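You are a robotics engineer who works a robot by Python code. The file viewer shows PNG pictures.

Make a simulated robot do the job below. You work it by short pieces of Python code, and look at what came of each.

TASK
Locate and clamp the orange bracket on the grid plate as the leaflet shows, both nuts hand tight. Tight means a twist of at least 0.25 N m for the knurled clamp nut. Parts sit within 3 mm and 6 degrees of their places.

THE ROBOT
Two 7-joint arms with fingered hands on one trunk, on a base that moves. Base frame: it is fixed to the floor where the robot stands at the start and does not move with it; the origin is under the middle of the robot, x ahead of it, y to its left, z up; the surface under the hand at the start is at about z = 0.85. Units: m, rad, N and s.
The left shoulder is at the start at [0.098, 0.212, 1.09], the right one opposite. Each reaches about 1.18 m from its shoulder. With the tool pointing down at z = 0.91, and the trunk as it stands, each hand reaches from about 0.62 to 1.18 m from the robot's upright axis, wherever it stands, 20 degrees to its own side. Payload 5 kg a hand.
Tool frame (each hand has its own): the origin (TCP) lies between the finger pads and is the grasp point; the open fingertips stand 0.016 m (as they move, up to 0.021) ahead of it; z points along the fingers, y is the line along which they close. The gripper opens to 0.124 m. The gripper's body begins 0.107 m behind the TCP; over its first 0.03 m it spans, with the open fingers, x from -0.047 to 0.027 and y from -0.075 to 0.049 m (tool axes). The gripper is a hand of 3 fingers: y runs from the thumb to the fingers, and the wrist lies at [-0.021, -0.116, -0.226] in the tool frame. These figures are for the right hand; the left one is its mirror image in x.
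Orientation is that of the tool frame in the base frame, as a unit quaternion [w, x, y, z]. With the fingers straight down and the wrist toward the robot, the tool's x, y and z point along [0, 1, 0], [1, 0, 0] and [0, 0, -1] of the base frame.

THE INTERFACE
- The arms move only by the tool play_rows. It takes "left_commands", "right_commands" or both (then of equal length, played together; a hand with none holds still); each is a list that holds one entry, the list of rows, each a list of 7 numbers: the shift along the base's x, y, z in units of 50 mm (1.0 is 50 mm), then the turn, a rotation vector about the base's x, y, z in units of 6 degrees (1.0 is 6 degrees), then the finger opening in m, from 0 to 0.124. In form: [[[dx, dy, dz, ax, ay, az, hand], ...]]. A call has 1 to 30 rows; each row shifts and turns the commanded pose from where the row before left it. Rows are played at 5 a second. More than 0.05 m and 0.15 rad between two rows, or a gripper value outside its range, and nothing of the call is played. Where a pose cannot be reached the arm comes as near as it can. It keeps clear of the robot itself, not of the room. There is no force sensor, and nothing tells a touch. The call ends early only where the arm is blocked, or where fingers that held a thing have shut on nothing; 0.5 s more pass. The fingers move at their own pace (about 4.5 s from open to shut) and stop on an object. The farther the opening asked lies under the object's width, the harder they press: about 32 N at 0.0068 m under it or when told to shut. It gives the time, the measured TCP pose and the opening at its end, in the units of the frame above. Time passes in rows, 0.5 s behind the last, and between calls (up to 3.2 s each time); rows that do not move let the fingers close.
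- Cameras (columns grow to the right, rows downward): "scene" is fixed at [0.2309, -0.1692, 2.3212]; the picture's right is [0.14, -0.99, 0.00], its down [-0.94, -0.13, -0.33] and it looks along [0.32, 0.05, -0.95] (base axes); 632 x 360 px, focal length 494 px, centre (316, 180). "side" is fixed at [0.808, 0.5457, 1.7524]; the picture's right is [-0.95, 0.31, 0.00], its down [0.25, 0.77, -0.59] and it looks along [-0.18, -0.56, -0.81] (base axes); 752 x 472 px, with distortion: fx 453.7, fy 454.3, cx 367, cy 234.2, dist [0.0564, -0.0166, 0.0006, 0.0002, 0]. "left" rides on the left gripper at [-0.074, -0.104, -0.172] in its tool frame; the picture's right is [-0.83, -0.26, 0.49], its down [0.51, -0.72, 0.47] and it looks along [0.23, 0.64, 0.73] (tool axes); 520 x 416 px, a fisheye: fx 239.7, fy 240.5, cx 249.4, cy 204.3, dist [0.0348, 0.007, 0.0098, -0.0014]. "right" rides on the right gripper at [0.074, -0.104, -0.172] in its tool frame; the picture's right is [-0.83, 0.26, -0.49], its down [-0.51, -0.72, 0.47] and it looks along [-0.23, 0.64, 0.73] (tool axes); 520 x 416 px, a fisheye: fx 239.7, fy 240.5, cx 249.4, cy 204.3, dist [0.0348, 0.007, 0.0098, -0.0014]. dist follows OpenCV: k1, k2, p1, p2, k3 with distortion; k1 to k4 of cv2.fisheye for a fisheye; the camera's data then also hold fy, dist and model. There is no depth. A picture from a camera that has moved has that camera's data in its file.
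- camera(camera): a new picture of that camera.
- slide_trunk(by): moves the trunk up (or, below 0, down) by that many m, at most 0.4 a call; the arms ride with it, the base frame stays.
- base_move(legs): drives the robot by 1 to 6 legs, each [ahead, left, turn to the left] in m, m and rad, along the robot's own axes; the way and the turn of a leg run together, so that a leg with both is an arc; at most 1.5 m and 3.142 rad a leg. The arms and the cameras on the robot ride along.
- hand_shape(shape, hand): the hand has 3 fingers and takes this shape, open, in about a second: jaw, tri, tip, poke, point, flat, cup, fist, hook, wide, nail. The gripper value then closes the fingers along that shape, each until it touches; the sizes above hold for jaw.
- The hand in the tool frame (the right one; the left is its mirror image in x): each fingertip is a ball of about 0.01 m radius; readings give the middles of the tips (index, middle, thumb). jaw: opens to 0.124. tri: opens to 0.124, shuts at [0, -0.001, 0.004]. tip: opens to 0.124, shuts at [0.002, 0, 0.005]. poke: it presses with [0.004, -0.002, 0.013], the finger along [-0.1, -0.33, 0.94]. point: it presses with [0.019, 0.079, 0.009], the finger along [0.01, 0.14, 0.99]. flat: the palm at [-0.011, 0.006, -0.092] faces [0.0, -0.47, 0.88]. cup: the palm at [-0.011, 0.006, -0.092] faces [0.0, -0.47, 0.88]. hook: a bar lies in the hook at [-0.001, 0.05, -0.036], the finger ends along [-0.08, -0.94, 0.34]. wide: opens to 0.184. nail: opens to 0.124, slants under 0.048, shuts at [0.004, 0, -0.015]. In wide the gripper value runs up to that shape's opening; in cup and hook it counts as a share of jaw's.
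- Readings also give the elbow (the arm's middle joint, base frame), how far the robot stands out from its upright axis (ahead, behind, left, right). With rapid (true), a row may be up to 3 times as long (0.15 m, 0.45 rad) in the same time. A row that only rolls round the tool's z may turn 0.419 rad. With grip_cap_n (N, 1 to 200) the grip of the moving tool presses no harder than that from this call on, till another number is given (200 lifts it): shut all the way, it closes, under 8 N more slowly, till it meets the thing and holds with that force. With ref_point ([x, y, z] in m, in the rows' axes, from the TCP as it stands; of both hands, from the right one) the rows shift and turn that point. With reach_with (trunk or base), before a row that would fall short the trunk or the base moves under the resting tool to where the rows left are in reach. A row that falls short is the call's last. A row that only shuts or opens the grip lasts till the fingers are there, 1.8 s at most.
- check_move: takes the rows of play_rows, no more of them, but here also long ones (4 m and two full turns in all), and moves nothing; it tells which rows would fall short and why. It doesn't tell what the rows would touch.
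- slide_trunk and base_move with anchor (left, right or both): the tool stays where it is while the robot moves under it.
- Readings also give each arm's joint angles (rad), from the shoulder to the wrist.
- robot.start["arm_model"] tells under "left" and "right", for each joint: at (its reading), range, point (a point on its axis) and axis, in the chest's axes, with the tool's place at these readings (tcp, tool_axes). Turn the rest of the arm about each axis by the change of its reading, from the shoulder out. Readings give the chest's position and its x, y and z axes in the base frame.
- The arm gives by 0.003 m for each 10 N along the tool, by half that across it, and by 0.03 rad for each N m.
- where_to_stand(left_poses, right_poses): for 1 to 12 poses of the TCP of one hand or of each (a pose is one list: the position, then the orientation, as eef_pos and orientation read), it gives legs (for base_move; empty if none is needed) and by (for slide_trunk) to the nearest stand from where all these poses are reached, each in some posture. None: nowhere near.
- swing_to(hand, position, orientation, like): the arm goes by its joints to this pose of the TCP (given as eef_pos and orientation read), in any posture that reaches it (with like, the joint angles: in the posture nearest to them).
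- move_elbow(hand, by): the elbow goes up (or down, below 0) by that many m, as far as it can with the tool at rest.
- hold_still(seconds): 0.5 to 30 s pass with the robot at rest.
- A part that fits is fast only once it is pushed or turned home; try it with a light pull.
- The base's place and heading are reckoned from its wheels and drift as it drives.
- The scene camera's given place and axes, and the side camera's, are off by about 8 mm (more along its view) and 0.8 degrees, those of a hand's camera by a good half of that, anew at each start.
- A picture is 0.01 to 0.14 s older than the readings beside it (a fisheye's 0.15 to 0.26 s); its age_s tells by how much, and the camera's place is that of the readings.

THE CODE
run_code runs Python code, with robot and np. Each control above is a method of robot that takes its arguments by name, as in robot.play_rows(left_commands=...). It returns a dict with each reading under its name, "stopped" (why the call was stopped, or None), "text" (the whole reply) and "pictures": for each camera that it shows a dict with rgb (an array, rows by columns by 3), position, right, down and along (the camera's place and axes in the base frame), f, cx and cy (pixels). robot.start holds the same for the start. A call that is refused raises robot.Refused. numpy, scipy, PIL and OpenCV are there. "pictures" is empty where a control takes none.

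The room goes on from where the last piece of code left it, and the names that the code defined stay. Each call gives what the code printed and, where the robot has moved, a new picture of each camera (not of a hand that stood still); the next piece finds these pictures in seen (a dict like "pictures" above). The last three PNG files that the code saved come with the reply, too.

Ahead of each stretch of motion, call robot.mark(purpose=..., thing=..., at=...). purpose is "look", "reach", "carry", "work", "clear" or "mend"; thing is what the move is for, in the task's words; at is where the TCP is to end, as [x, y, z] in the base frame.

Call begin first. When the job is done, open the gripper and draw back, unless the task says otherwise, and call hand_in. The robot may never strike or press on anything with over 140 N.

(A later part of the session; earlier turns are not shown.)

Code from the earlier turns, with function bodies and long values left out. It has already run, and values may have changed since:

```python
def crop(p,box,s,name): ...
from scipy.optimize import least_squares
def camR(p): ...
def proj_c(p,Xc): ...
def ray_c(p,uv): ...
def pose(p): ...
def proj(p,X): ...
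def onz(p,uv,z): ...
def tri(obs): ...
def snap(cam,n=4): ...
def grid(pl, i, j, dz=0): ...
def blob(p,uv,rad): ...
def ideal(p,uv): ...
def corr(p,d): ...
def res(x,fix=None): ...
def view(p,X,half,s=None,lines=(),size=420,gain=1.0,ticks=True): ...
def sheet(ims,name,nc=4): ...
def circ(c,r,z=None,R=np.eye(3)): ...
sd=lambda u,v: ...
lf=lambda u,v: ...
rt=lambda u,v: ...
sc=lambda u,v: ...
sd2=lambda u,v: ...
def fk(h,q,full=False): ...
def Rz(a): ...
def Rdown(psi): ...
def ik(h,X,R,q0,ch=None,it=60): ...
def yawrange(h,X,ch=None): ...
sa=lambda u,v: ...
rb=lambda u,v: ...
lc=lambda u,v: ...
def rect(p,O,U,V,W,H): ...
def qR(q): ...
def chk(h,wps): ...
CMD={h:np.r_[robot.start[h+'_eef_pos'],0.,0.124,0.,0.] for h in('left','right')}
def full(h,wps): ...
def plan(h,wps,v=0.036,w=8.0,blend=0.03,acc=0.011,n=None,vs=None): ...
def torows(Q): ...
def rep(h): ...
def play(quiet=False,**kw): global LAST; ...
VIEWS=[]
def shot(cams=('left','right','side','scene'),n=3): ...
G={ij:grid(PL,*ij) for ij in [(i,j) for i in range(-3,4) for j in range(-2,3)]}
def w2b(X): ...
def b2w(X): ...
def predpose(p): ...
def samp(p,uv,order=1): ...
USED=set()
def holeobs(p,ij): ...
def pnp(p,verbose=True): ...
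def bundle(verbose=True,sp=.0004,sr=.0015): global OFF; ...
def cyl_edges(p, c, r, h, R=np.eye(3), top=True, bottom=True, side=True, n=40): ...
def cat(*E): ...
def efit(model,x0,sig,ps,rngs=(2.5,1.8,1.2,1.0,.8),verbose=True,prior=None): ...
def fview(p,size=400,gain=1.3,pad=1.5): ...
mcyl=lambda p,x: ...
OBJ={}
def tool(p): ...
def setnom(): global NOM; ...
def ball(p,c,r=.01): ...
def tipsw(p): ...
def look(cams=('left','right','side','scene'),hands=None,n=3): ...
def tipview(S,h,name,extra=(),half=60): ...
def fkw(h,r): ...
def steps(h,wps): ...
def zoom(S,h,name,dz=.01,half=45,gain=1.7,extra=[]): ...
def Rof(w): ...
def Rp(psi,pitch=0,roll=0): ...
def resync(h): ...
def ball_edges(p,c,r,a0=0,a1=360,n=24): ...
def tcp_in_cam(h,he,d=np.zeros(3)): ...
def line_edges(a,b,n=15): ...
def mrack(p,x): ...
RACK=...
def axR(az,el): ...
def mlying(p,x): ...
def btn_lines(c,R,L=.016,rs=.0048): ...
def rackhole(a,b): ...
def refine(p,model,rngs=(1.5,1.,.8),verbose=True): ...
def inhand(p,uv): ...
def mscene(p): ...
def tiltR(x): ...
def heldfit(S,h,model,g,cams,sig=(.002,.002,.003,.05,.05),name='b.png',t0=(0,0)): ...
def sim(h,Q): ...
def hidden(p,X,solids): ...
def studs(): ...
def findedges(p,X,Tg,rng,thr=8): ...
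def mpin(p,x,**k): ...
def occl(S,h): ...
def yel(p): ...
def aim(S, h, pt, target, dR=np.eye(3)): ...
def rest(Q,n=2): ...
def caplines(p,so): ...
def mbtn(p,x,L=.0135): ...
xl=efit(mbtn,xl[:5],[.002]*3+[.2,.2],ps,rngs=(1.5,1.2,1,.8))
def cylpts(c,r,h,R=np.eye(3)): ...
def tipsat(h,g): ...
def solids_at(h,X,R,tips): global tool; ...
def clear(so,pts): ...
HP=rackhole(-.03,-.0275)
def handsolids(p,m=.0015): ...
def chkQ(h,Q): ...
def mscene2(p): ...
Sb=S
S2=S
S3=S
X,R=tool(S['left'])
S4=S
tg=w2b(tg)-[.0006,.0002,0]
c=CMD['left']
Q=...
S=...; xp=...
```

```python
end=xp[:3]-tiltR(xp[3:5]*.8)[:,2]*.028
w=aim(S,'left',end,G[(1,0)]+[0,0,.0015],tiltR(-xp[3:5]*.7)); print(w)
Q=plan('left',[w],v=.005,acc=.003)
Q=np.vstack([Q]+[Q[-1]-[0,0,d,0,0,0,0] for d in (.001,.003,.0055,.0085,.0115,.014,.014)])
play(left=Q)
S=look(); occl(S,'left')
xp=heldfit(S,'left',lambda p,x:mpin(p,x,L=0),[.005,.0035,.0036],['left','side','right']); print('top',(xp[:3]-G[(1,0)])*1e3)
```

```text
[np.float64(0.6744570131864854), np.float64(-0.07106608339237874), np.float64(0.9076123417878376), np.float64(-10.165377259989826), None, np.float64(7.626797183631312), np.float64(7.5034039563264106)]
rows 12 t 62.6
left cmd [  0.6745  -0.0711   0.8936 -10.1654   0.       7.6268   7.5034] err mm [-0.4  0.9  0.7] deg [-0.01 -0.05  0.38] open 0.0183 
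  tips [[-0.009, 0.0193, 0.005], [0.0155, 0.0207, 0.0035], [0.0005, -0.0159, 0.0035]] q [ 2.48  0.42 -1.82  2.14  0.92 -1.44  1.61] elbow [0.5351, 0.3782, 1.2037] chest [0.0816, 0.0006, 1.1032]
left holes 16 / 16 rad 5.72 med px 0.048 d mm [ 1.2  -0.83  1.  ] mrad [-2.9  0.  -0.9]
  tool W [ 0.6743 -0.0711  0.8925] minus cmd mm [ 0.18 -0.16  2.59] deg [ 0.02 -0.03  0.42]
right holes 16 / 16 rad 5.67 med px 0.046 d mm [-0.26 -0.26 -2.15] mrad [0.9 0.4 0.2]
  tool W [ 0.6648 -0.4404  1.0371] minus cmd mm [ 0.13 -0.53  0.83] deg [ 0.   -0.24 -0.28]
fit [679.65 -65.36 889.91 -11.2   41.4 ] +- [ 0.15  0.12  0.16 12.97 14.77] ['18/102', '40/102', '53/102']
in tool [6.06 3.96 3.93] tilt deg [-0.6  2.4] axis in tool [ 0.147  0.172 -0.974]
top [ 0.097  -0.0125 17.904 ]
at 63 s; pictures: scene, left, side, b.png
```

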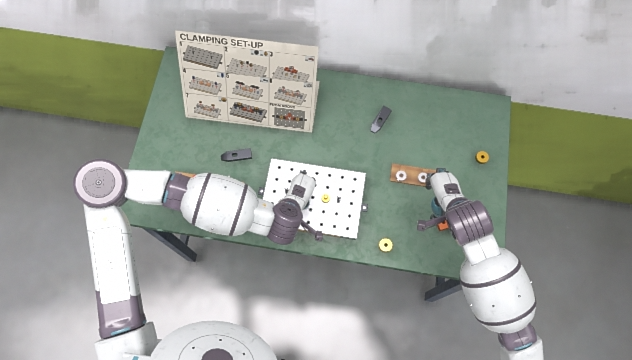

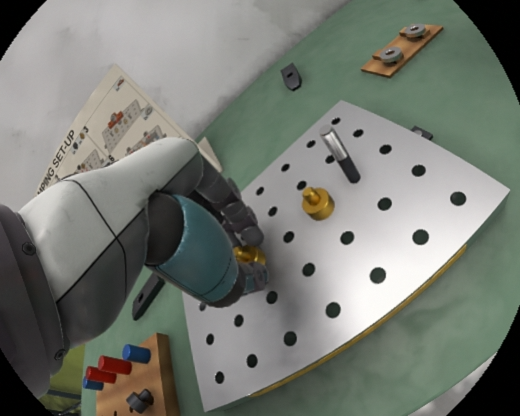

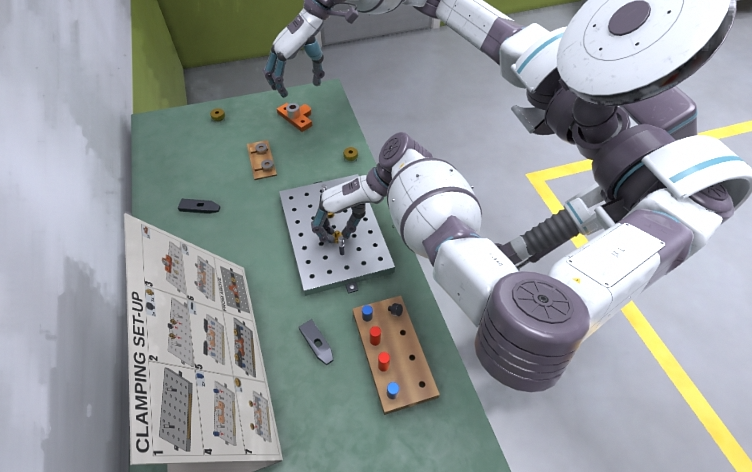

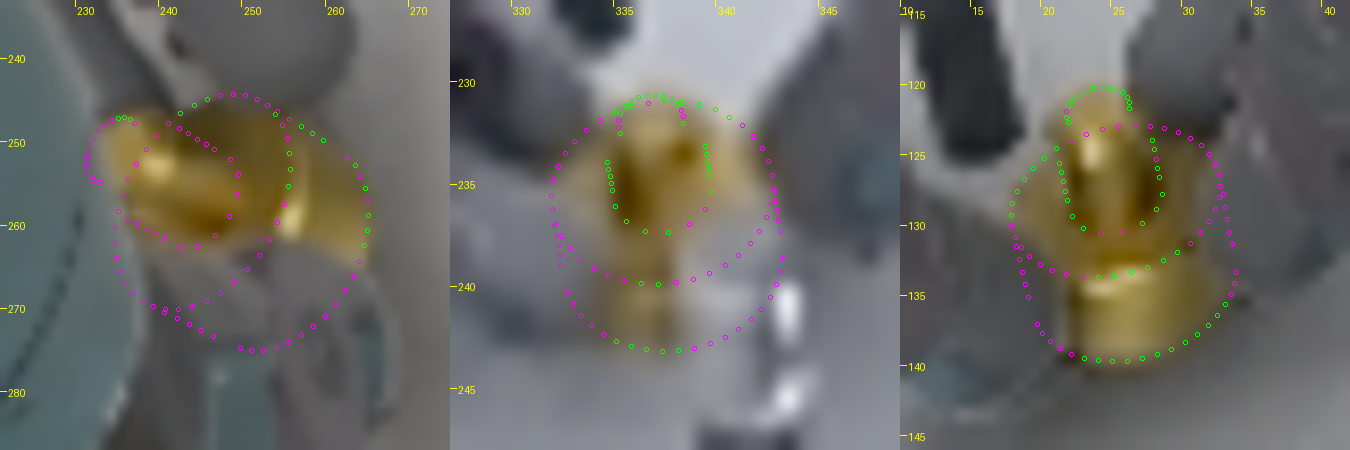

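```python
USED.add((1,0))
def mbtn(p,x,L=.0135,h=.0138,r=.0128):
    R=axR(x[3],x[4]); a=R[:,2]; c=np.array(x[:3]); p['self']=[('cyl',c-a*.0003,c-a*(h-.0003),r-.0003),('cyl',c-a*h,c-a*(h+L-.003),.0046)]
    e=cyl_edges(p,c-a*h,.0035,L,R=R,top=False,side=False,n=14)
    return cat(cyl_edges(p,c,r,h,R=R),cyl_edges(p,c-a*h,.005,L-.002,R=R,top=False,bottom=False),e)
ps=[Sb['left'],VIEWS[14]['left'],VIEWS[14]['side'],VIEWS[14]['scene']]
x=efit(lambda p,x:mbtn(p,x,*x[5:]),[*xl,.0135,.0138,.0128],[.002]*3+[.2,.2]+[.002]*3,ps,rngs=(1.5,1.2,1,.8)); xl=x[:5]; BT=x[5:]; print(np.degrees(xl[3:5])); sheet([fview(p,400,2,1.6) for p in ps],'b.png',4)
c=CMD['left'].copy()
robot.mark(purpose='clear',thing='second brass locating pin',at=[.672,-.07,.985])
play(left=steps('left',[(None,None,c[2]+.002,None,.022),(None,None,None,None,.032)]),quiet=True)
play(left=plan('left',[(.672,-.072,.985,-8,.04,3,3)],v=.026,acc=.009))
LAST=robot.hand_shape(shape='tip',hand='left'); CMD['left'][4]=.124; rep('left')
S=look(hands=['left'])
ps=[S['left'],S['side'],S['right']]; occl(S,'left')
for ij in((1,0),(-1,0)):
    x=efit(lambda p,x:mpin(p,x,L=0),[*(G[ij]+[0,0,.0145]),0,0],[.002]*3+[.03]*2,ps); print(ij,(x[:3]-G[ij])*1e3)
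Rl=axR(*xl[3:5]); cen=xl[:3]-Rl[:,2]*.006; psi=np.degrees(xl[3])-90
for roll in(-25,-32,-40):
    Q=plan('left',[(*(w2b(cen)+[0,0,.09]),psi,.04,0,roll),(*w2b(cen),)]); sim('left',Q); chkQ('left',Q)
```

```text
fit [ 607.09  156.14  884.45 2365.47  530.04   14.6    13.17   12.61] +- [0.06 0.06 0.08 6.55 4.95 0.18 0.11 0.05] ['68/87', '62/87', '67/87', '61/87']
[135.5314  30.3689]
rows 7 t 66.0
left cmd [ 0.672 -0.072  0.985 -8.     0.04   3.     3.   ] err mm [ 1.1 -0.2  0.1] deg [ 0.12 -0.21  0.13] open 0.0368 
  tips [[-0.0089, 0.0287, 0.0051], [0.016, 0.0284, 0.0052], [-0.0001, -0.0308, 0.0037]] q [ 2.57  0.46 -1.7   2.08  1.17 -1.44  1.52] elbow [0.5122, 0.3933, 1.2466] chest [0.0818, 0.0006, 1.1032]
left cmd [ 0.672 -0.072  0.985 -8.     0.124  3.     3.   ] err mm [ 0.8 -0.3  0. ] deg [ 0.12 -0.21  0.13] open 0.1121 
  tips [[-0.0011, 0.0699, 0.003], [0.0128, -0.0053, -0.0506], [0.0004, -0.0701, 0.0028]] q [ 2.57  0.46 -1.7   2.08  1.17 -1.44  1.52] elbow [0.5122, 0.3933, 1.2466] chest [0.0816, 0.0005, 1.1032]
left holes 24 / 24 rad 5.66 med px 0.071 d mm [-0.15  0.02 -0.32] mrad [-1.7 -1.   0.6]
  tool W [ 0.6728 -0.0715  0.982 ] minus cmd mm [1.21 0.37 0.76] deg [ 0.23 -0.28  0.27]
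fit [680.04 -65.15 886.07   2.11  23.9 ] +- [0.09 0.09 0.14 8.65 9.41] ['89/102', '60/102', '86/102']
(1, 0) [ 0.4893  0.1891 14.0644]
fit [ 678.69 -145.44  886.44   -1.11   21.62] +- [0.07 0.06 0.13 7.05 8.49] ['87/102', '86/102', '83/102']
(-1, 0) [ 0.3339 -0.1039 14.4321]
elbow/wrist/err [[0.514, 0.395, 1.246, 0.547, -0.045, 1.205, 0.0], [0.431, 0.538, 1.206, 0.485, 0.098, 1.187, 0.0], [0.396, 0.586, 1.138, 0.451, 0.15, 1.081, 0.002]] min elbow z 1.138 q [ 2.38  0.96 -1.8   2.5   0.84 -1.64  2.49]
every row is in reach
left fingertips at the last pose, as now bent (base frame): [[0.661, 0.203, 0.882], [0.582, 0.175, 0.931], [0.561, 0.1, 0.883]]
elbow/wrist/err [[0.514, 0.395, 1.246, 0.547, -0.045, 1.205, 0.0], [0.412, 0.562, 1.188, 0.47, 0.123, 1.176, 0.0], [0.382, 0.598, 1.111, 0.452, 0.163, 1.069, 0.018]] min elbow z 1.111 q [ 2.29  1.01 -1.74  2.5   0.74 -1.59  2.51]
left hand would fall short: row 11, 12, 14 (row 11: joint 4 at its end (1 is at the shoulder); short by 0.023 m and 0.07 rad; the last pose is in reach with the trunk moved by 0.1 m; with reach_with the robot looks for a place from which the rows are in reach)
left fingertips at the last pose, as now bent (base frame): [[0.662, 0.202, 0.882], [0.579, 0.178, 0.926], [0.562, 0.1, 0.883]]
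elbow/wrist/err [[0.514, 0.395, 1.246, 0.547, -0.045, 1.205, 0.0], [0.4, 0.575, 1.173, 0.463, 0.137, 1.165, 0.0], [0.363, 0.612, 1.092, 0.452, 0.18, 1.05, 0.033]] min elbow z 1.092 q [ 2.22  1.06 -1.72  2.5   0.6  -1.49  2.55]
left hand would fall short: row 10, 11, 12, 13 (row 10: joint 4 at its end (1 is at the shoulder); short by 0.02 m and 0.105 rad; the last pose is in reach with the trunk moved by 0.1 m; with reach_with the robot looks for a place from which the rows are in reach)
left fingertips at the last pose, as now bent (base frame): [[0.662, 0.202, 0.883], [0.575, 0.182, 0.92], [0.562, 0.1, 0.884]]
at 77 s; pictures: scene, left, side, b.png
```

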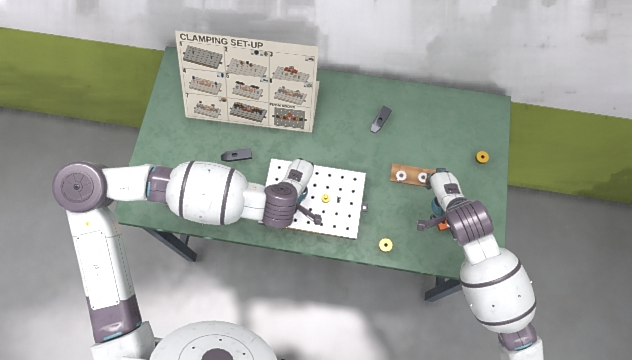

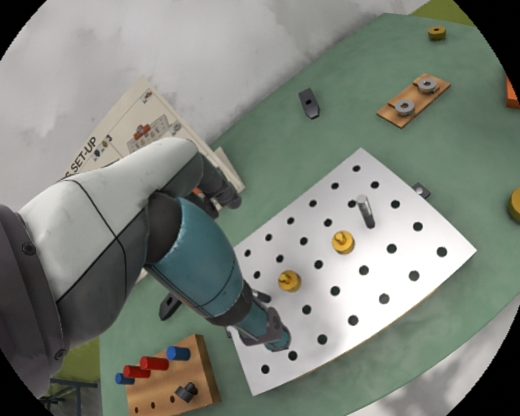

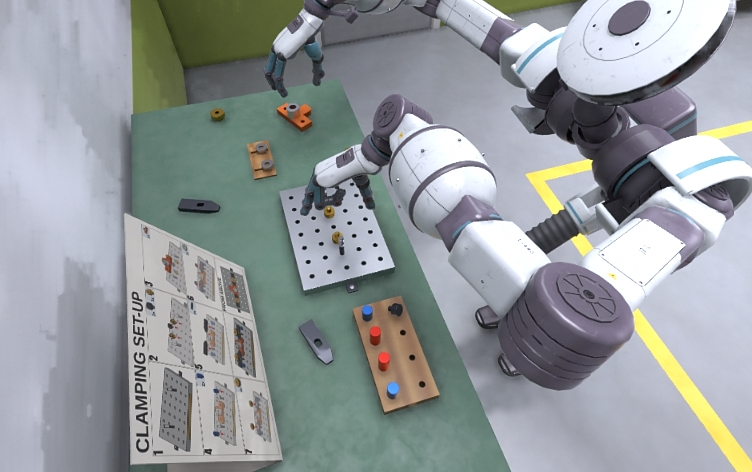

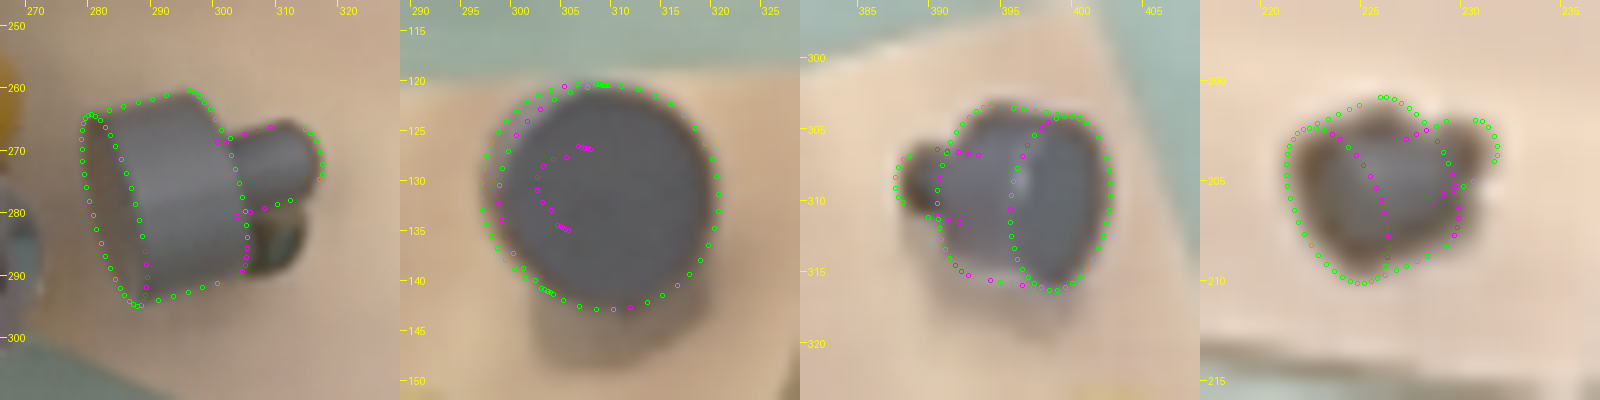

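```python
psi=np.degrees(xl[3])-270; cen=xl[:3]-Rl[:,2]*.0055
tg=w2b(cen-Rp(psi,0,50)@[-.001,0,.004]+[0,0,.016]); print(tg,cen)
Q=rest(plan('left',[(.64,.06,1.0,psi*.7,.05,0,30),(tg[0]-.005,tg[1]+.003,.96,psi,.042,0,50),(*tg,)],vs=[.036,.036,.016],blend=[.15,(.08,.025)],acc=.01))
o=sim('left',Q); print(o[:,5].min())
if chkQ('left',Q) and o[:,2].min()>.95:
    robot.mark(purpose='mend',thing='black rest button',at=list(map(float,tg)))
    play(left=Q); S=look(hands=['left']); zoom(S,'left','a.png',dz=.015)
```

```text
[0.6092 0.1544 0.9048] [0.6105 0.1528 0.8817]
elbow/wrist/err [[0.514, 0.395, 1.246, 0.547, -0.045, 1.205, 0.0], [0.386, 0.583, 1.19, 0.546, 0.17, 1.201, 0.0], [0.264, 0.662, 1.08, 0.577, 0.348, 1.066, 0.0]] min elbow z 1.08 q [ 2.13  1.29 -1.55  2.16  2.36 -0.82 -2.14]
1.0660176626430597
every row is in reach
left fingertips at the last pose, as now bent (base frame): [[0.561, 0.102, 0.903], [0.587, 0.182, 0.951], [0.66, 0.205, 0.903]]
rows 28 t 84.7
left cmd [   0.6092    0.1544    0.9048 -134.4686    0.042     0.       50.    ] err mm [-0.2  1.1 -0.6] deg [-0.45 -0.02  0.32] open 0.0432 
  tips [[-0.0004, 0.0313, 0.0049], [0.0128, -0.0037, -0.0565], [0.0005, -0.0319, 0.003]] q [ 2.12  1.3  -1.55  2.16  2.37 -0.82 -2.14] elbow [0.2627, 0.6624, 1.0791] chest [0.0822, 0.0001, 1.1014]
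left no plate
  tool W [0.6078 0.1566 0.9019] minus cmd mm [-0.93  2.13  0.94] deg [-0.41 -0.07  0.28]
at 85 s; pictures: scene, left, side, a.png
```

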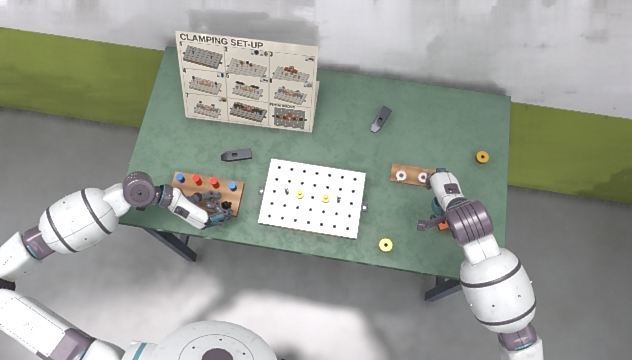

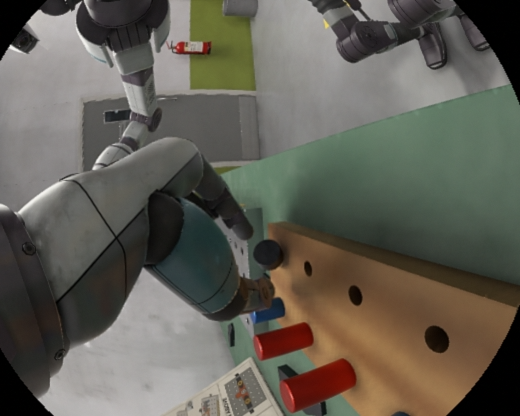

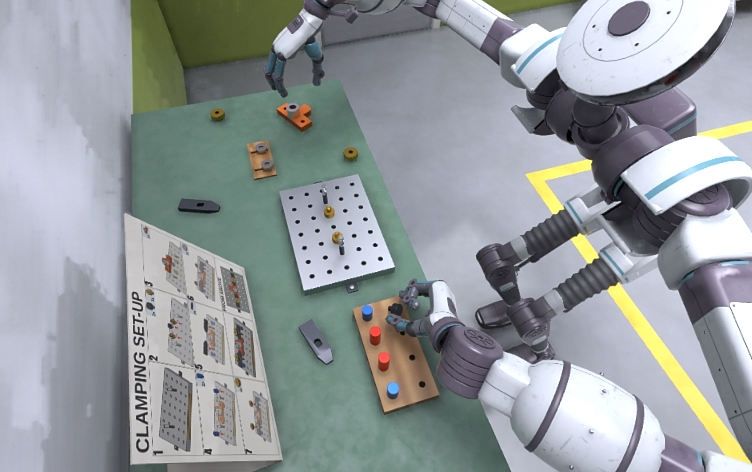

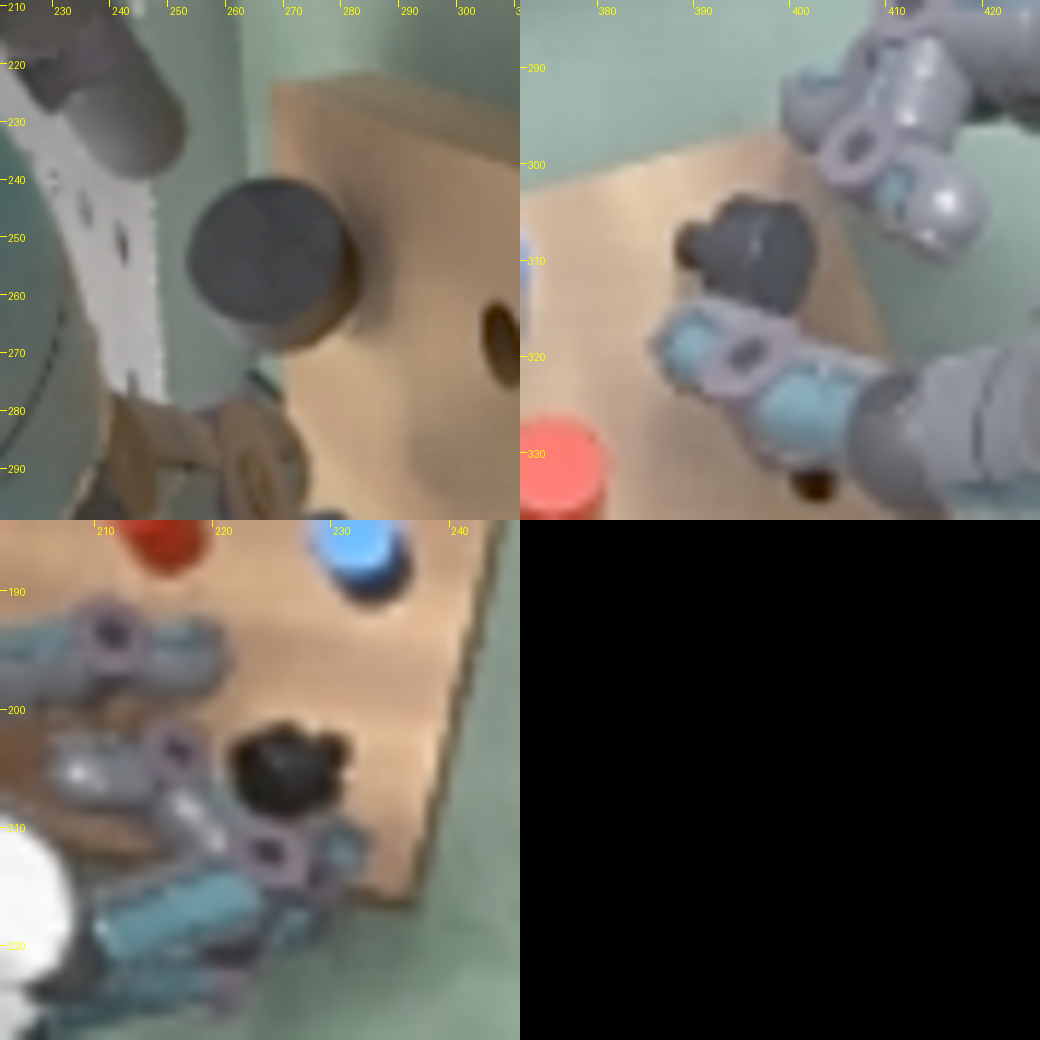

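```python
def mscene3(p):
    E=cat(mrack(p,RACK),mcyl(p,OBJ['redR']),mcyl(p,OBJ['redL']),*[cyl_edges(p,rackhole(-.03,b),.0058,0,bottom=False,side=False,n=16) for b in(-.0275,.0275,.0825)]); return E
p=S['left']; refine(p,mscene3,rngs=(3,2,1.5,1,.8)); a=fview(p,700,1.5,1.05)
x=efit(lambda p,x:mbtn(p,x,.014,.0135,.0127),xl,[.001]*3+[.03,.03],[p,S['side'],S['scene']]); b=fview(p,500,2)
X,R=tool(p); print('cen in tool',R.T@(cen-X),R.T@(x[:3]-Rl[:,2]*.0055-X))
xi=efit(lambda p,x:ball_edges(p,x[:3],.009,-25,140),X+R@p['tips'][0],[.001]*3,[{**p,'self':[]}]); print('index',R.T@(xi-X))
sheet([a,b],'a.png',2)
w=aim(S,'left',X+R@[-.0005,0,.004],cen+[0,0,.0003]); print(w); w[4]=.035
play(left=rest(plan('left',[w],v=.008,acc=.004)))
S=look(hands=['left']); p=S['left']; refine(p,mscene3,rngs=(3,2,1.5,1,.8)); zoom(S,'left','b.png',dz=.003)
x=efit(lambda p,x:mbtn(p,x,.014,.0135,.0127),xl,[.001]*3+[.03,.03],[p,S['side'],S['scene']]);X,R=tool(p); print('cen in tool',R.T@(cen-X),R.T@(x[:3]-Rl[:,2]*.0055-X))
```

```text
refine [ 0.19 -1.91 -2.08 -4.4  -1.01 -0.61] 149 / 200 tool [0.6089 0.1549 0.9002] minus cmd [ 0.14  0.4  -0.83]
fit [ 606.88  156.16  884.12 2370.67  479.84] +- [ 0.09  0.19  0.11 11.81 11.64] ['49/87', '58/87', '60/87']
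cen in tool [-0.0126  0.0003  0.0138] [-0.013   0.0005  0.0139]
fit [590.32 129.7  896.45] +- [0.23 0.93 0.3 ] ['24/24']
index [-0.0004  0.031   0.0056]
[np.float64(0.6087624113740115), np.float64(0.15418688630484), np.float64(0.8894833236639538), np.float64(-134.4685947437052), None, np.float64(-1.2722218725854067e-14), np.float64(50.000000000000014)]
rows 6 t 86.0
left cmd [   0.6088    0.1542    0.8895 -134.4686    0.035    -0.       50.    ] err mm [0.4 1.  0.2] deg [-0.4  -0.03  0.23] open 0.0351 
  tips [[-0.0014, 0.0269, 0.0045], [0.0135, -0.0045, -0.0556], [0.0005, -0.0282, 0.004]] q [ 2.1   1.3  -1.55  2.16  2.36 -0.8  -2.17] elbow [0.2647, 0.6619, 1.075] chest [0.0822, 0.0001, 1.1014]
left no plate
  tool W [0.6087 0.1553 0.8861] minus cmd mm [0.34 0.93 0.4 ] deg [-0.35  0.04  0.36]
refine [-0.4   0.06 -0.49 -0.08 -1.16  1.29] 137 / 181 tool [0.6083 0.1553 0.8859] minus cmd [-0.06  0.9   0.19]
fit [ 606.29  155.9   884.5  2388.87  506.29] +- [ 0.1   0.18  0.09 13.87 10.02] ['53/87', '55/87', '62/87']
cen in tool [-0.0012  0.0002  0.0052] [-0.0014  0.0009  0.0049]
at 86 s; pictures: scene, left, side, a.png, b.png
```

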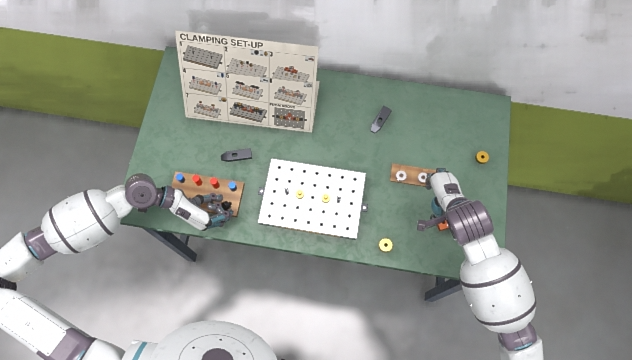

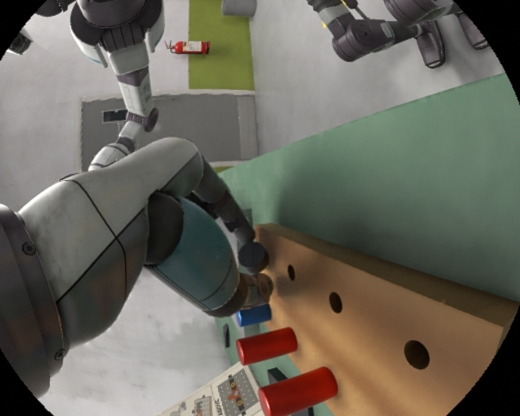

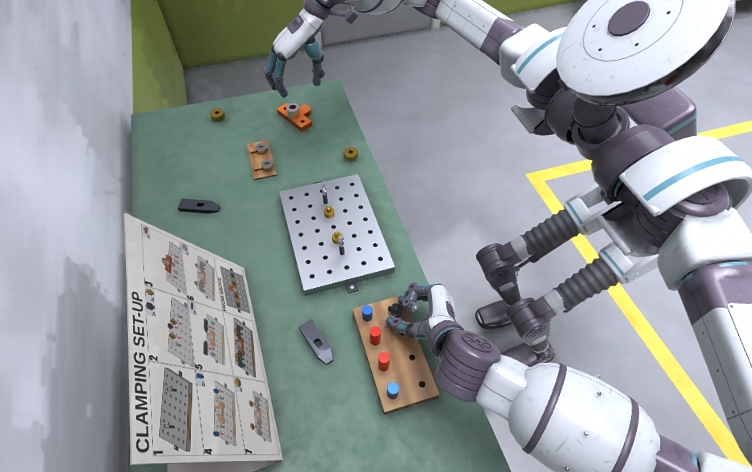

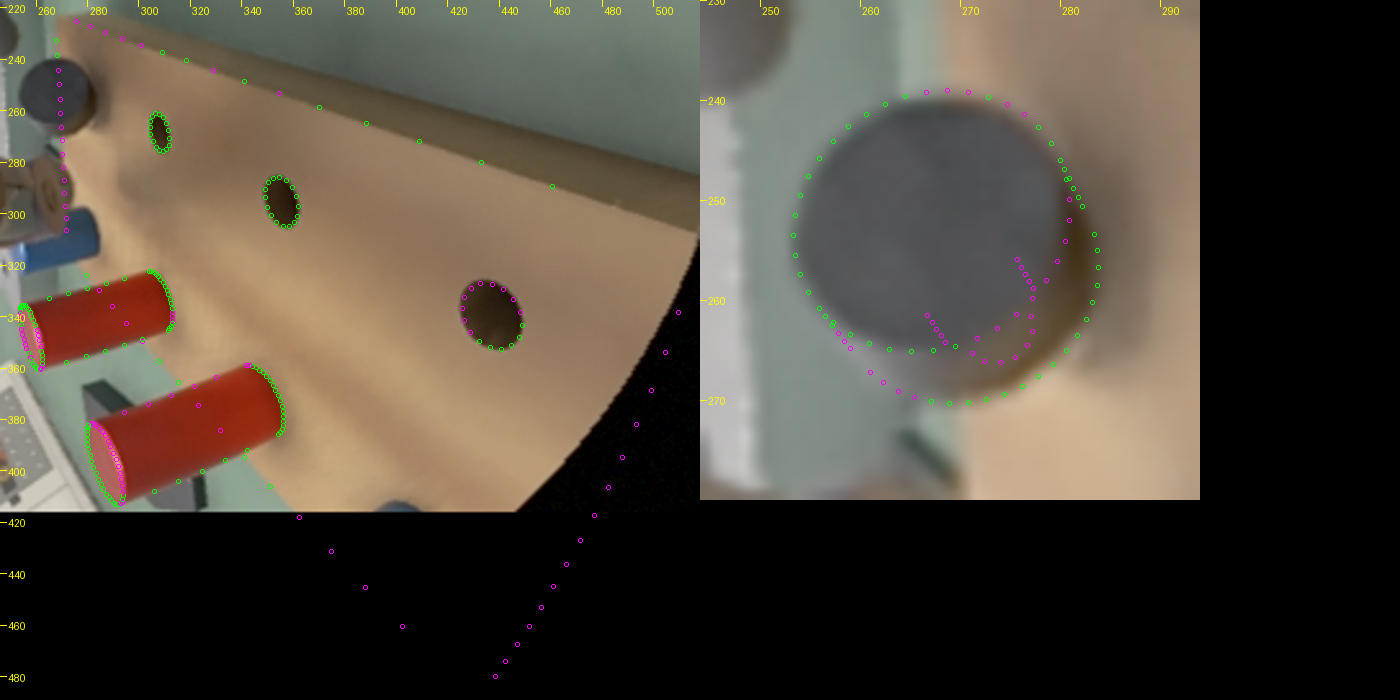

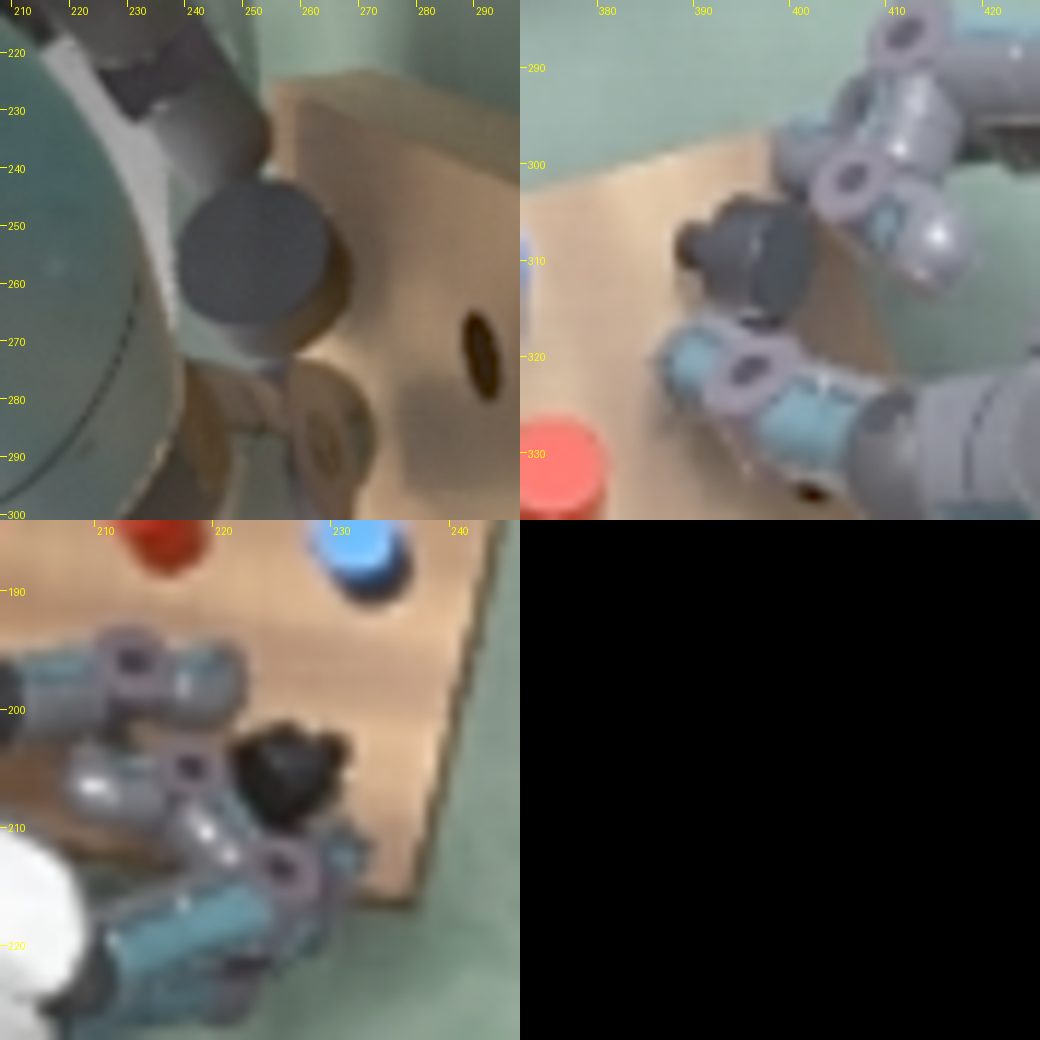

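```python
c=CMD['left'][:3]+R@[-.0006,.0009,.0012]
play(left=steps('left',[(*c,),(None,None,None,None,0.)]+[(None,)*5]*3),grip_cap_n=10)
Sg=look(hands=['left']); refine(Sg['left'],mscene3,rngs=(3,2,1.5,1,.8))
if .019<LAST['left_opening']<.028:
    robot.mark(purpose='carry',thing='black rest button',at=[.719,-.106,.893])
    play(left=rest(plan('left',[(None,None,c[2]+.014)],v=.006,acc=.003),1))
    S=look(hands=['left']); refine(S['left'],mscene3,rngs=(3,2,1.5,1,.8))
sheet([view(V['left'],(251,256),26,size=450,gain=1.8) for V in (Sg,S)]+[view(V['side'],(396,308),18,size=450,gain=1.8) for V in (Sg,S)],'a.png',2)
```

```text
rows 5 t 88.0
left cmd [   0.6085    0.1532    0.8883 -134.4686    0.       -0.       50.    ] err mm [ 1.6 -0.1 -0.3] deg [-0.4  -0.03  0.23] open 0.0228 
  tips [[-0.0014, 0.0206, 0.0046], [0.0126, -0.0035, -0.0664], [0.0, -0.02, 0.003]] q [ 2.09  1.29 -1.55  2.16  2.36 -0.8  -2.16] elbow [0.2637, 0.6608, 1.0729] chest [0.0823, 0.0001, 1.1014]
left no plate
  tool W [0.6074 0.1541 0.8843] minus cmd mm [-0.69  0.74 -0.19] deg [-0.4   0.04  0.4 ]
refine [ 0.74 -1.32  0.23 -4.17  3.35  0.07] 123 / 180 tool [0.6091 0.1532 0.884 ] minus cmd [ 0.95 -0.16 -0.49]
rows 6 t 89.3
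left cmd [   0.6085    0.1532    0.9023 -134.4686    0.       -0.       50.    ] err mm [-0.1  0.8  0.3] deg [-0.4  -0.03  0.23] open 0.0228 
  tips [[-0.0014, 0.0206, 0.0046], [0.0126, -0.0033, -0.0711], [0.0, -0.02, 0.003]] q [ 2.11  1.29 -1.53  2.16  2.36 -0.82 -2.14] elbow [0.2622, 0.6618, 1.0772] chest [0.0823, 0.0001, 1.1014]
left no plate
  tool W [0.6089 0.1543 0.8995] minus cmd mm [0.75 0.96 0.96] deg [-0.33  0.04  0.35]
refine [-0.87 -0.54 -1.12  0.99  1.9  -1.24] 135 / 193 tool [0.6078 0.1538 0.8979] minus cmd [-0.29  0.5  -0.62]
at 89 s; pictures: scene, left, side, a.png
```

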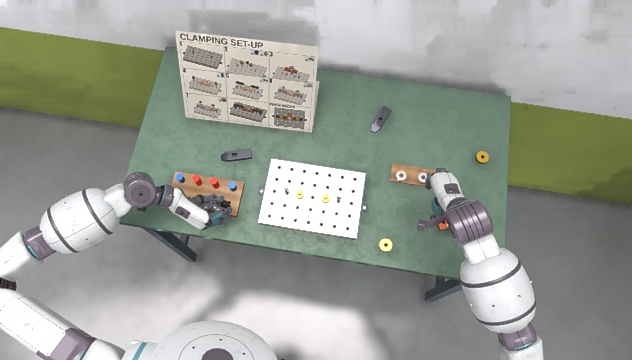

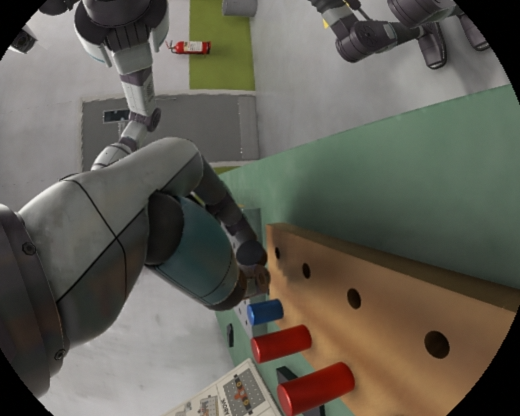

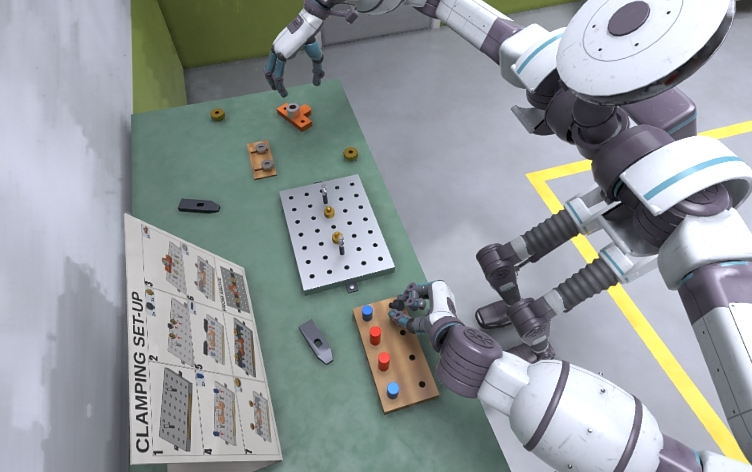

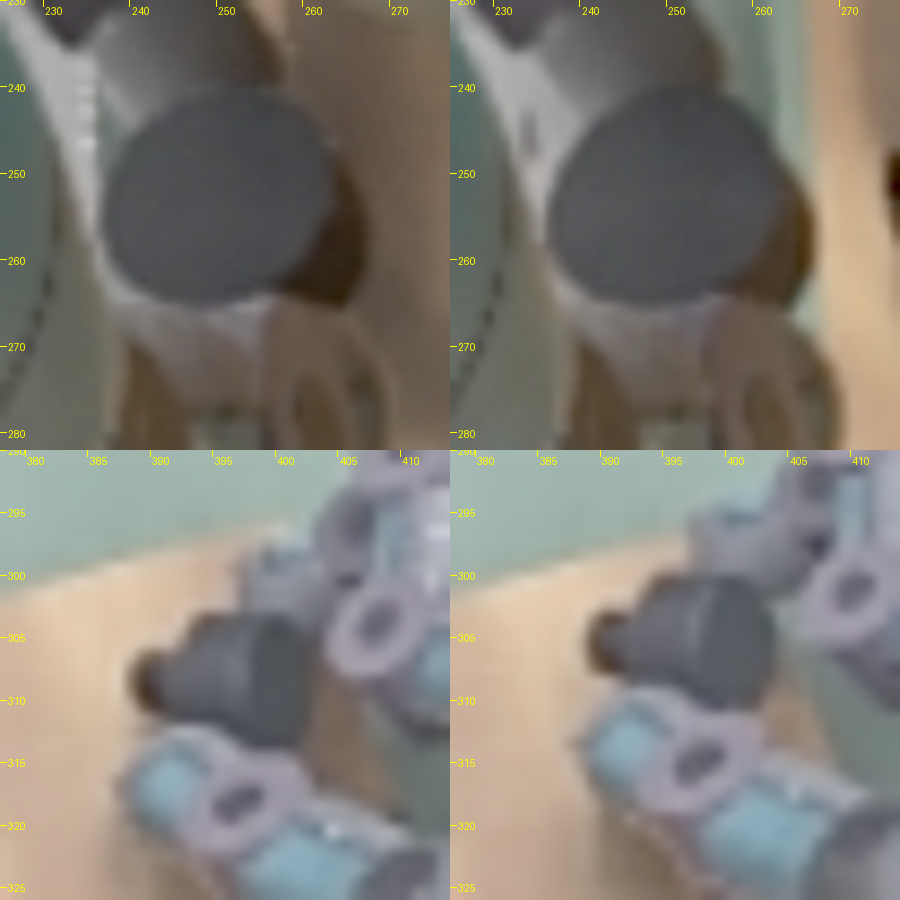

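```python
X,R=tool(S['left']); 
x=efit(lambda p,x:mbtn(p,x,.014,.0135,.0127),[*(xl[:3]+[0,0,.014]),*xl[3:]],[.002]*3+[.1,.1],[S['left'],S['side'],S['scene']]); gB=R.T@(x[:3]-X); aB=R.T@axR(*x[3:5])[:,2]; print(gB,aB)
sol=least_squares(lambda v:(Rp(-8,*v)@aB)[:2],[0,0]).x; print(sol)
tg=w2b(G[(0,1)]+[0,0,.036]-Rp(-8,*sol)@gB)-[.0006,.0004,0]; c=CMD['left']
Q=rest(plan('left',[(None,None,.985,-130,None,0,42),(tg[0],tg[1],.985,-10,None,*sol),(*tg,-8)],vs=[.022,.036,.017],blend=[(.04,.06),(.06,.022)],acc=.008))
o=sim('left',Q)
if chkQ('left',Q) and o[:,2].min()>.97:
    play(left=Q); S=look(); zoom(S,'left','a.png')
```

```text
fit [ 603.96  155.2   897.99 2452.52  477.21] +- [ 0.08  0.17  0.09 10.31  9.81] ['47/87', '55/87', '59/87']
[-0.0023  0.0017 -0.0029] [-0.2165  0.0741 -0.9735]
[  4.2474 -12.5364]
elbow/wrist/err [[0.264, 0.662, 1.076, 0.576, 0.347, 1.064, 0.0], [0.44, 0.521, 1.225, 0.592, 0.105, 1.205, 0.0], [0.521, 0.411, 1.198, 0.597, -0.017, 1.115, 0.0]] min elbow z 1.076 q [ 2.47  0.5  -1.82  2.02  0.99 -1.09  1.67]
every row is in reach
left fingertips at the last pose, as now bent (base frame): [[0.738, -0.11, 0.905], [0.713, -0.076, 0.974], [0.698, -0.102, 0.903]]
rows 30 t 95.4
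left cmd [  0.7175  -0.1047   0.9083  -8.       0.       4.2474 -12.5364] err mm [-0.  -0.4 -0.9] deg [-0.13 -0.11  0.23] open 0.0228 
  tips [[-0.0014, 0.0206, 0.0046], [0.0126, -0.0033, -0.0711], [0.0, -0.02, 0.003]] q [ 2.47  0.5  -1.82  2.03  0.99 -1.09  1.67] elbow [0.5203, 0.4096, 1.1944] chest [0.0829, -0.0004, 1.1009]
left holes 18 / 18 rad 5.79 med px 0.087 d mm [ 1.39 -1.92 -0.04] mrad [-1.5 -3.5  1.8]
  tool W [ 0.7175 -0.1038  0.9048] minus cmd mm [0.39 0.68 0.24] deg [ 0.1  -0.09  0.18]
right holes 14 / 14 rad 5.73 med px 0.053 d mm [-0.45 -0.13 -1.75] mrad [ 0.9  1.1 -0.2]
  tool W [ 0.6648 -0.4404  1.0375] minus cmd mm [ 0.11 -0.53  1.21] deg [-0.04 -0.27 -0.28]
at 95 s; pictures: scene, left, side, a.png
```

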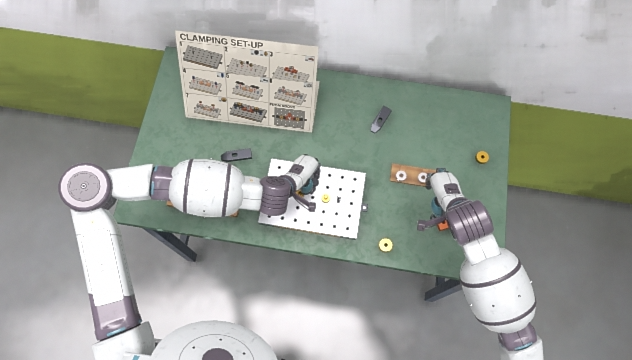

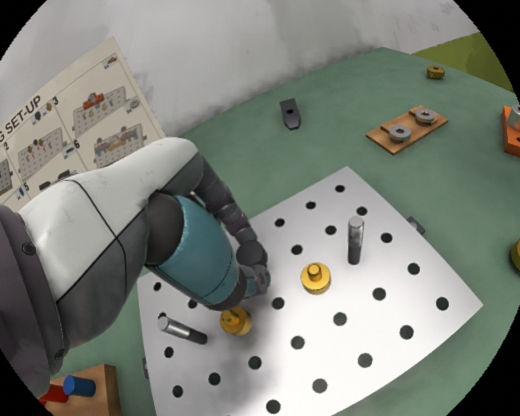

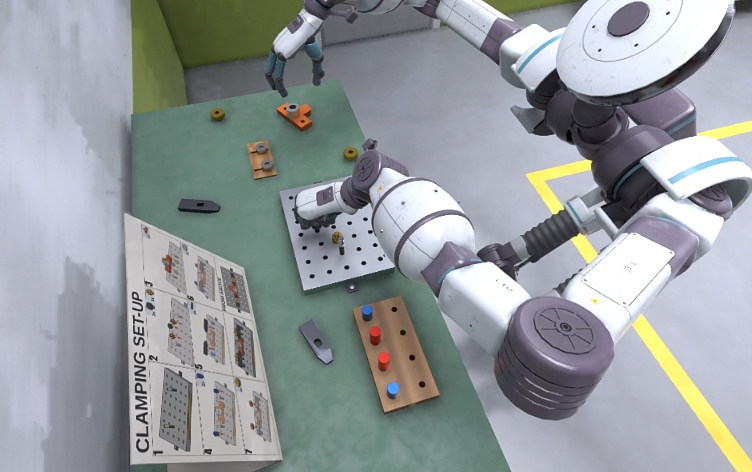

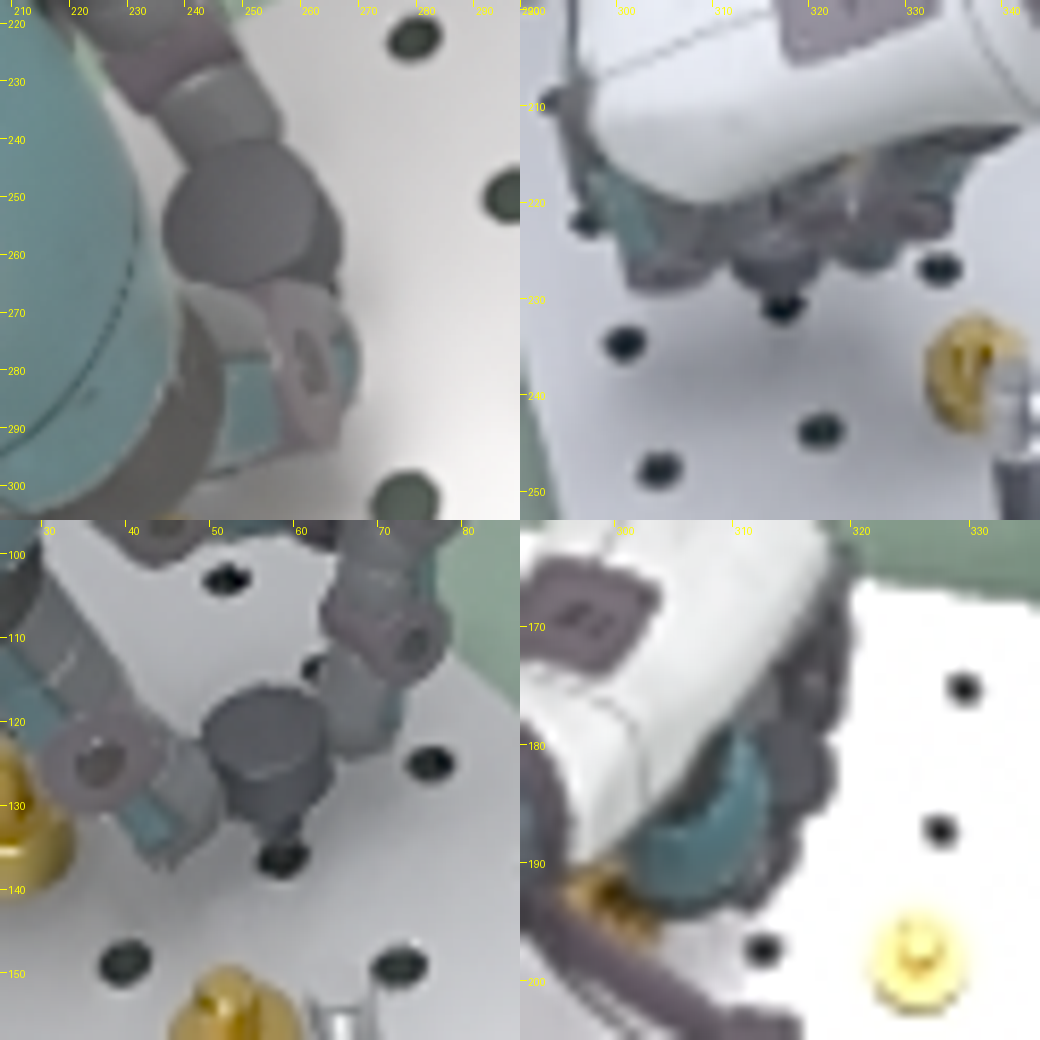

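```python
def mpost(p,x,h=.0136,r=.0127,L=.014):
    R=tiltR(x[3:5]); a=R[:,2]; c=np.array(x[:3]); p['self']=[('cyl',c-a*.0003,c-a*(h-.0003),r-.0003)]
    E=[cyl_edges(p,c,r,h,R=R)]
    if L: E+=[cyl_edges(p,c-a*h,.0035,L,R=R,top=False,side=False,n=14),cyl_edges(p,c-a*(h+.006),.005,.006,R=R,top=False,bottom=False)]
    return cat(*E)
so=handsolids(S['left'],.0005)
for c in S: S[c]['occ']=[so[i] for i in(0,1,6,7,8,9)]+studs()
S['side']['mask']=[[(295,200),(340,200),(340,225),(295,225)]]
for cams in(['left','right'],['left','right','side']):
    xp=heldfit(S,'left',mpost,gB,cams); print('   end',((xp[:3]-tiltR(xp[3:5])[:,2]*.028-G[(0,1)])*1e3).round(2),'top',(xp[:3]-G[(0,1)])*1e3)
```

```text
fit [ 718.85 -105.41  907.93  -13.47   -8.42] +- [ 0.14  0.11  0.19 12.08 15.74] ['30/87', '49/87']
in tool [-2.    1.75 -2.66] tilt deg [-0.8 -0.5] axis in tool [-0.203  0.065 -0.977]
   end [0.14 0.15 7.93] top [-0.0966  0.5281 35.924 ]
fit [ 718.79 -105.44  907.96   -6.54    0.09] +- [ 0.12  0.09  0.15 10.26 14.32] ['28/87', '47/87', '27/87']
in tool [-2.04  1.69 -2.69] tilt deg [-0.4  0. ] axis in tool [-0.208  0.075 -0.975]
   end [-0.16  0.31  7.96] top [-0.1604  0.497  35.9556]
at 95 s; pictures: b.png
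```

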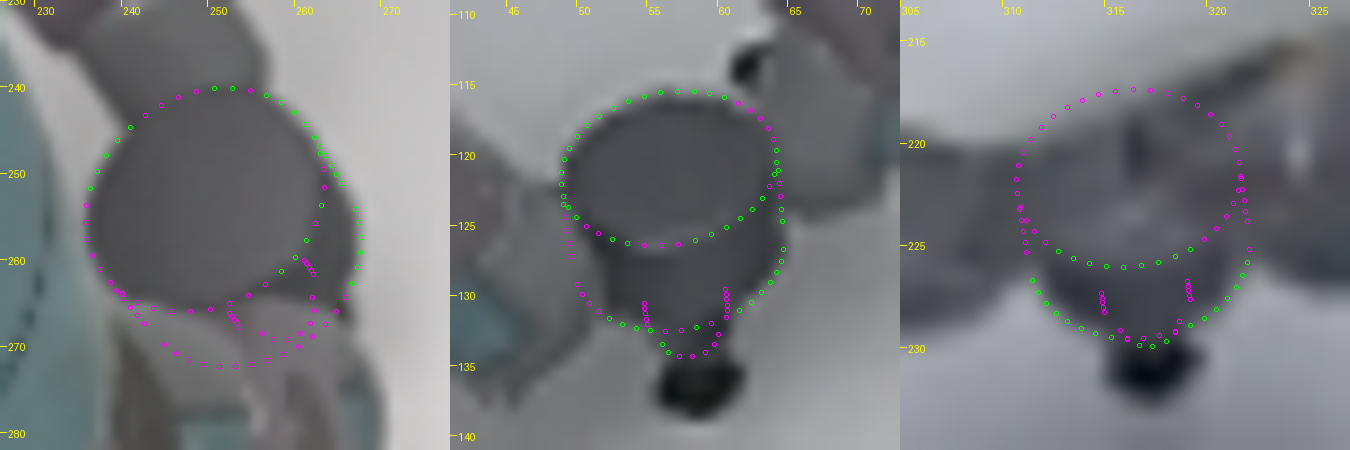

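```python
c=CMD['left'].copy()
play(left=steps('left',[(c[0],c[1]-.0003,c[2]-.002)]+[(None,None,c[2]-d) for d in (.005,.0075,.010,.0125,.0145,.0145)]))
S=look(); so=handsolids(S['left'],.0005)
for c in S: S[c]['occ']=[so[i] for i in(0,1,6,7,8,9)]+studs()
xp=heldfit(S,'left',lambda p,x:mpost(p,x,L=0),gB,['left','right']); print('top',(xp[:3]-G[(0,1)])*1e3)
```

```text
rows 7 t 97.1
left cmd [  0.7175  -0.105    0.8938  -8.       0.       4.2474 -12.5364] err mm [ 0.2 -0.4 -1.3] deg [0.04 0.04 0.22] open 0.0209 
  tips [[-0.0014, 0.0206, 0.0046], [0.0126, -0.0033, -0.0711], [0.0003, -0.0206, 0.005]] q [ 2.44  0.5  -1.83  2.03  0.96 -1.09  1.68] elbow [0.5269, 0.4099, 1.1903] chest [0.0821, 0.0001, 1.1054]
left holes 17 / 17 rad 5.8 med px 0.086 d mm [ 0.26 -0.07  0.13] mrad [-1.2 -1.6  2.1]
  tool W [ 0.7182 -0.1042  0.891 ] minus cmd mm [1.02 0.61 0.99] deg [ 0.2  -0.11  0.17]
right holes 13 / 13 rad 5.75 med px 0.05 d mm [ 0.57 -0.03 -1.4 ] mrad [-0.1 -0.1 -0.4]
  tool W [ 0.6652 -0.4402  1.0374] minus cmd mm [ 0.47 -0.38  1.12] deg [-0.03 -0.15 -0.27]
fit [ 718.83 -105.89  893.37   14.6     0.09] +- [ 0.13  0.1   0.19 12.15 14.28] ['28/70', '53/70']
in tool [-2.03  1.06 -1.88] tilt deg [0.8 0. ] axis in tool [-0.227  0.078 -0.971]
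top [-0.1175  0.0439 21.3592]
at 97 s; pictures: scene, left, side, b.png
```

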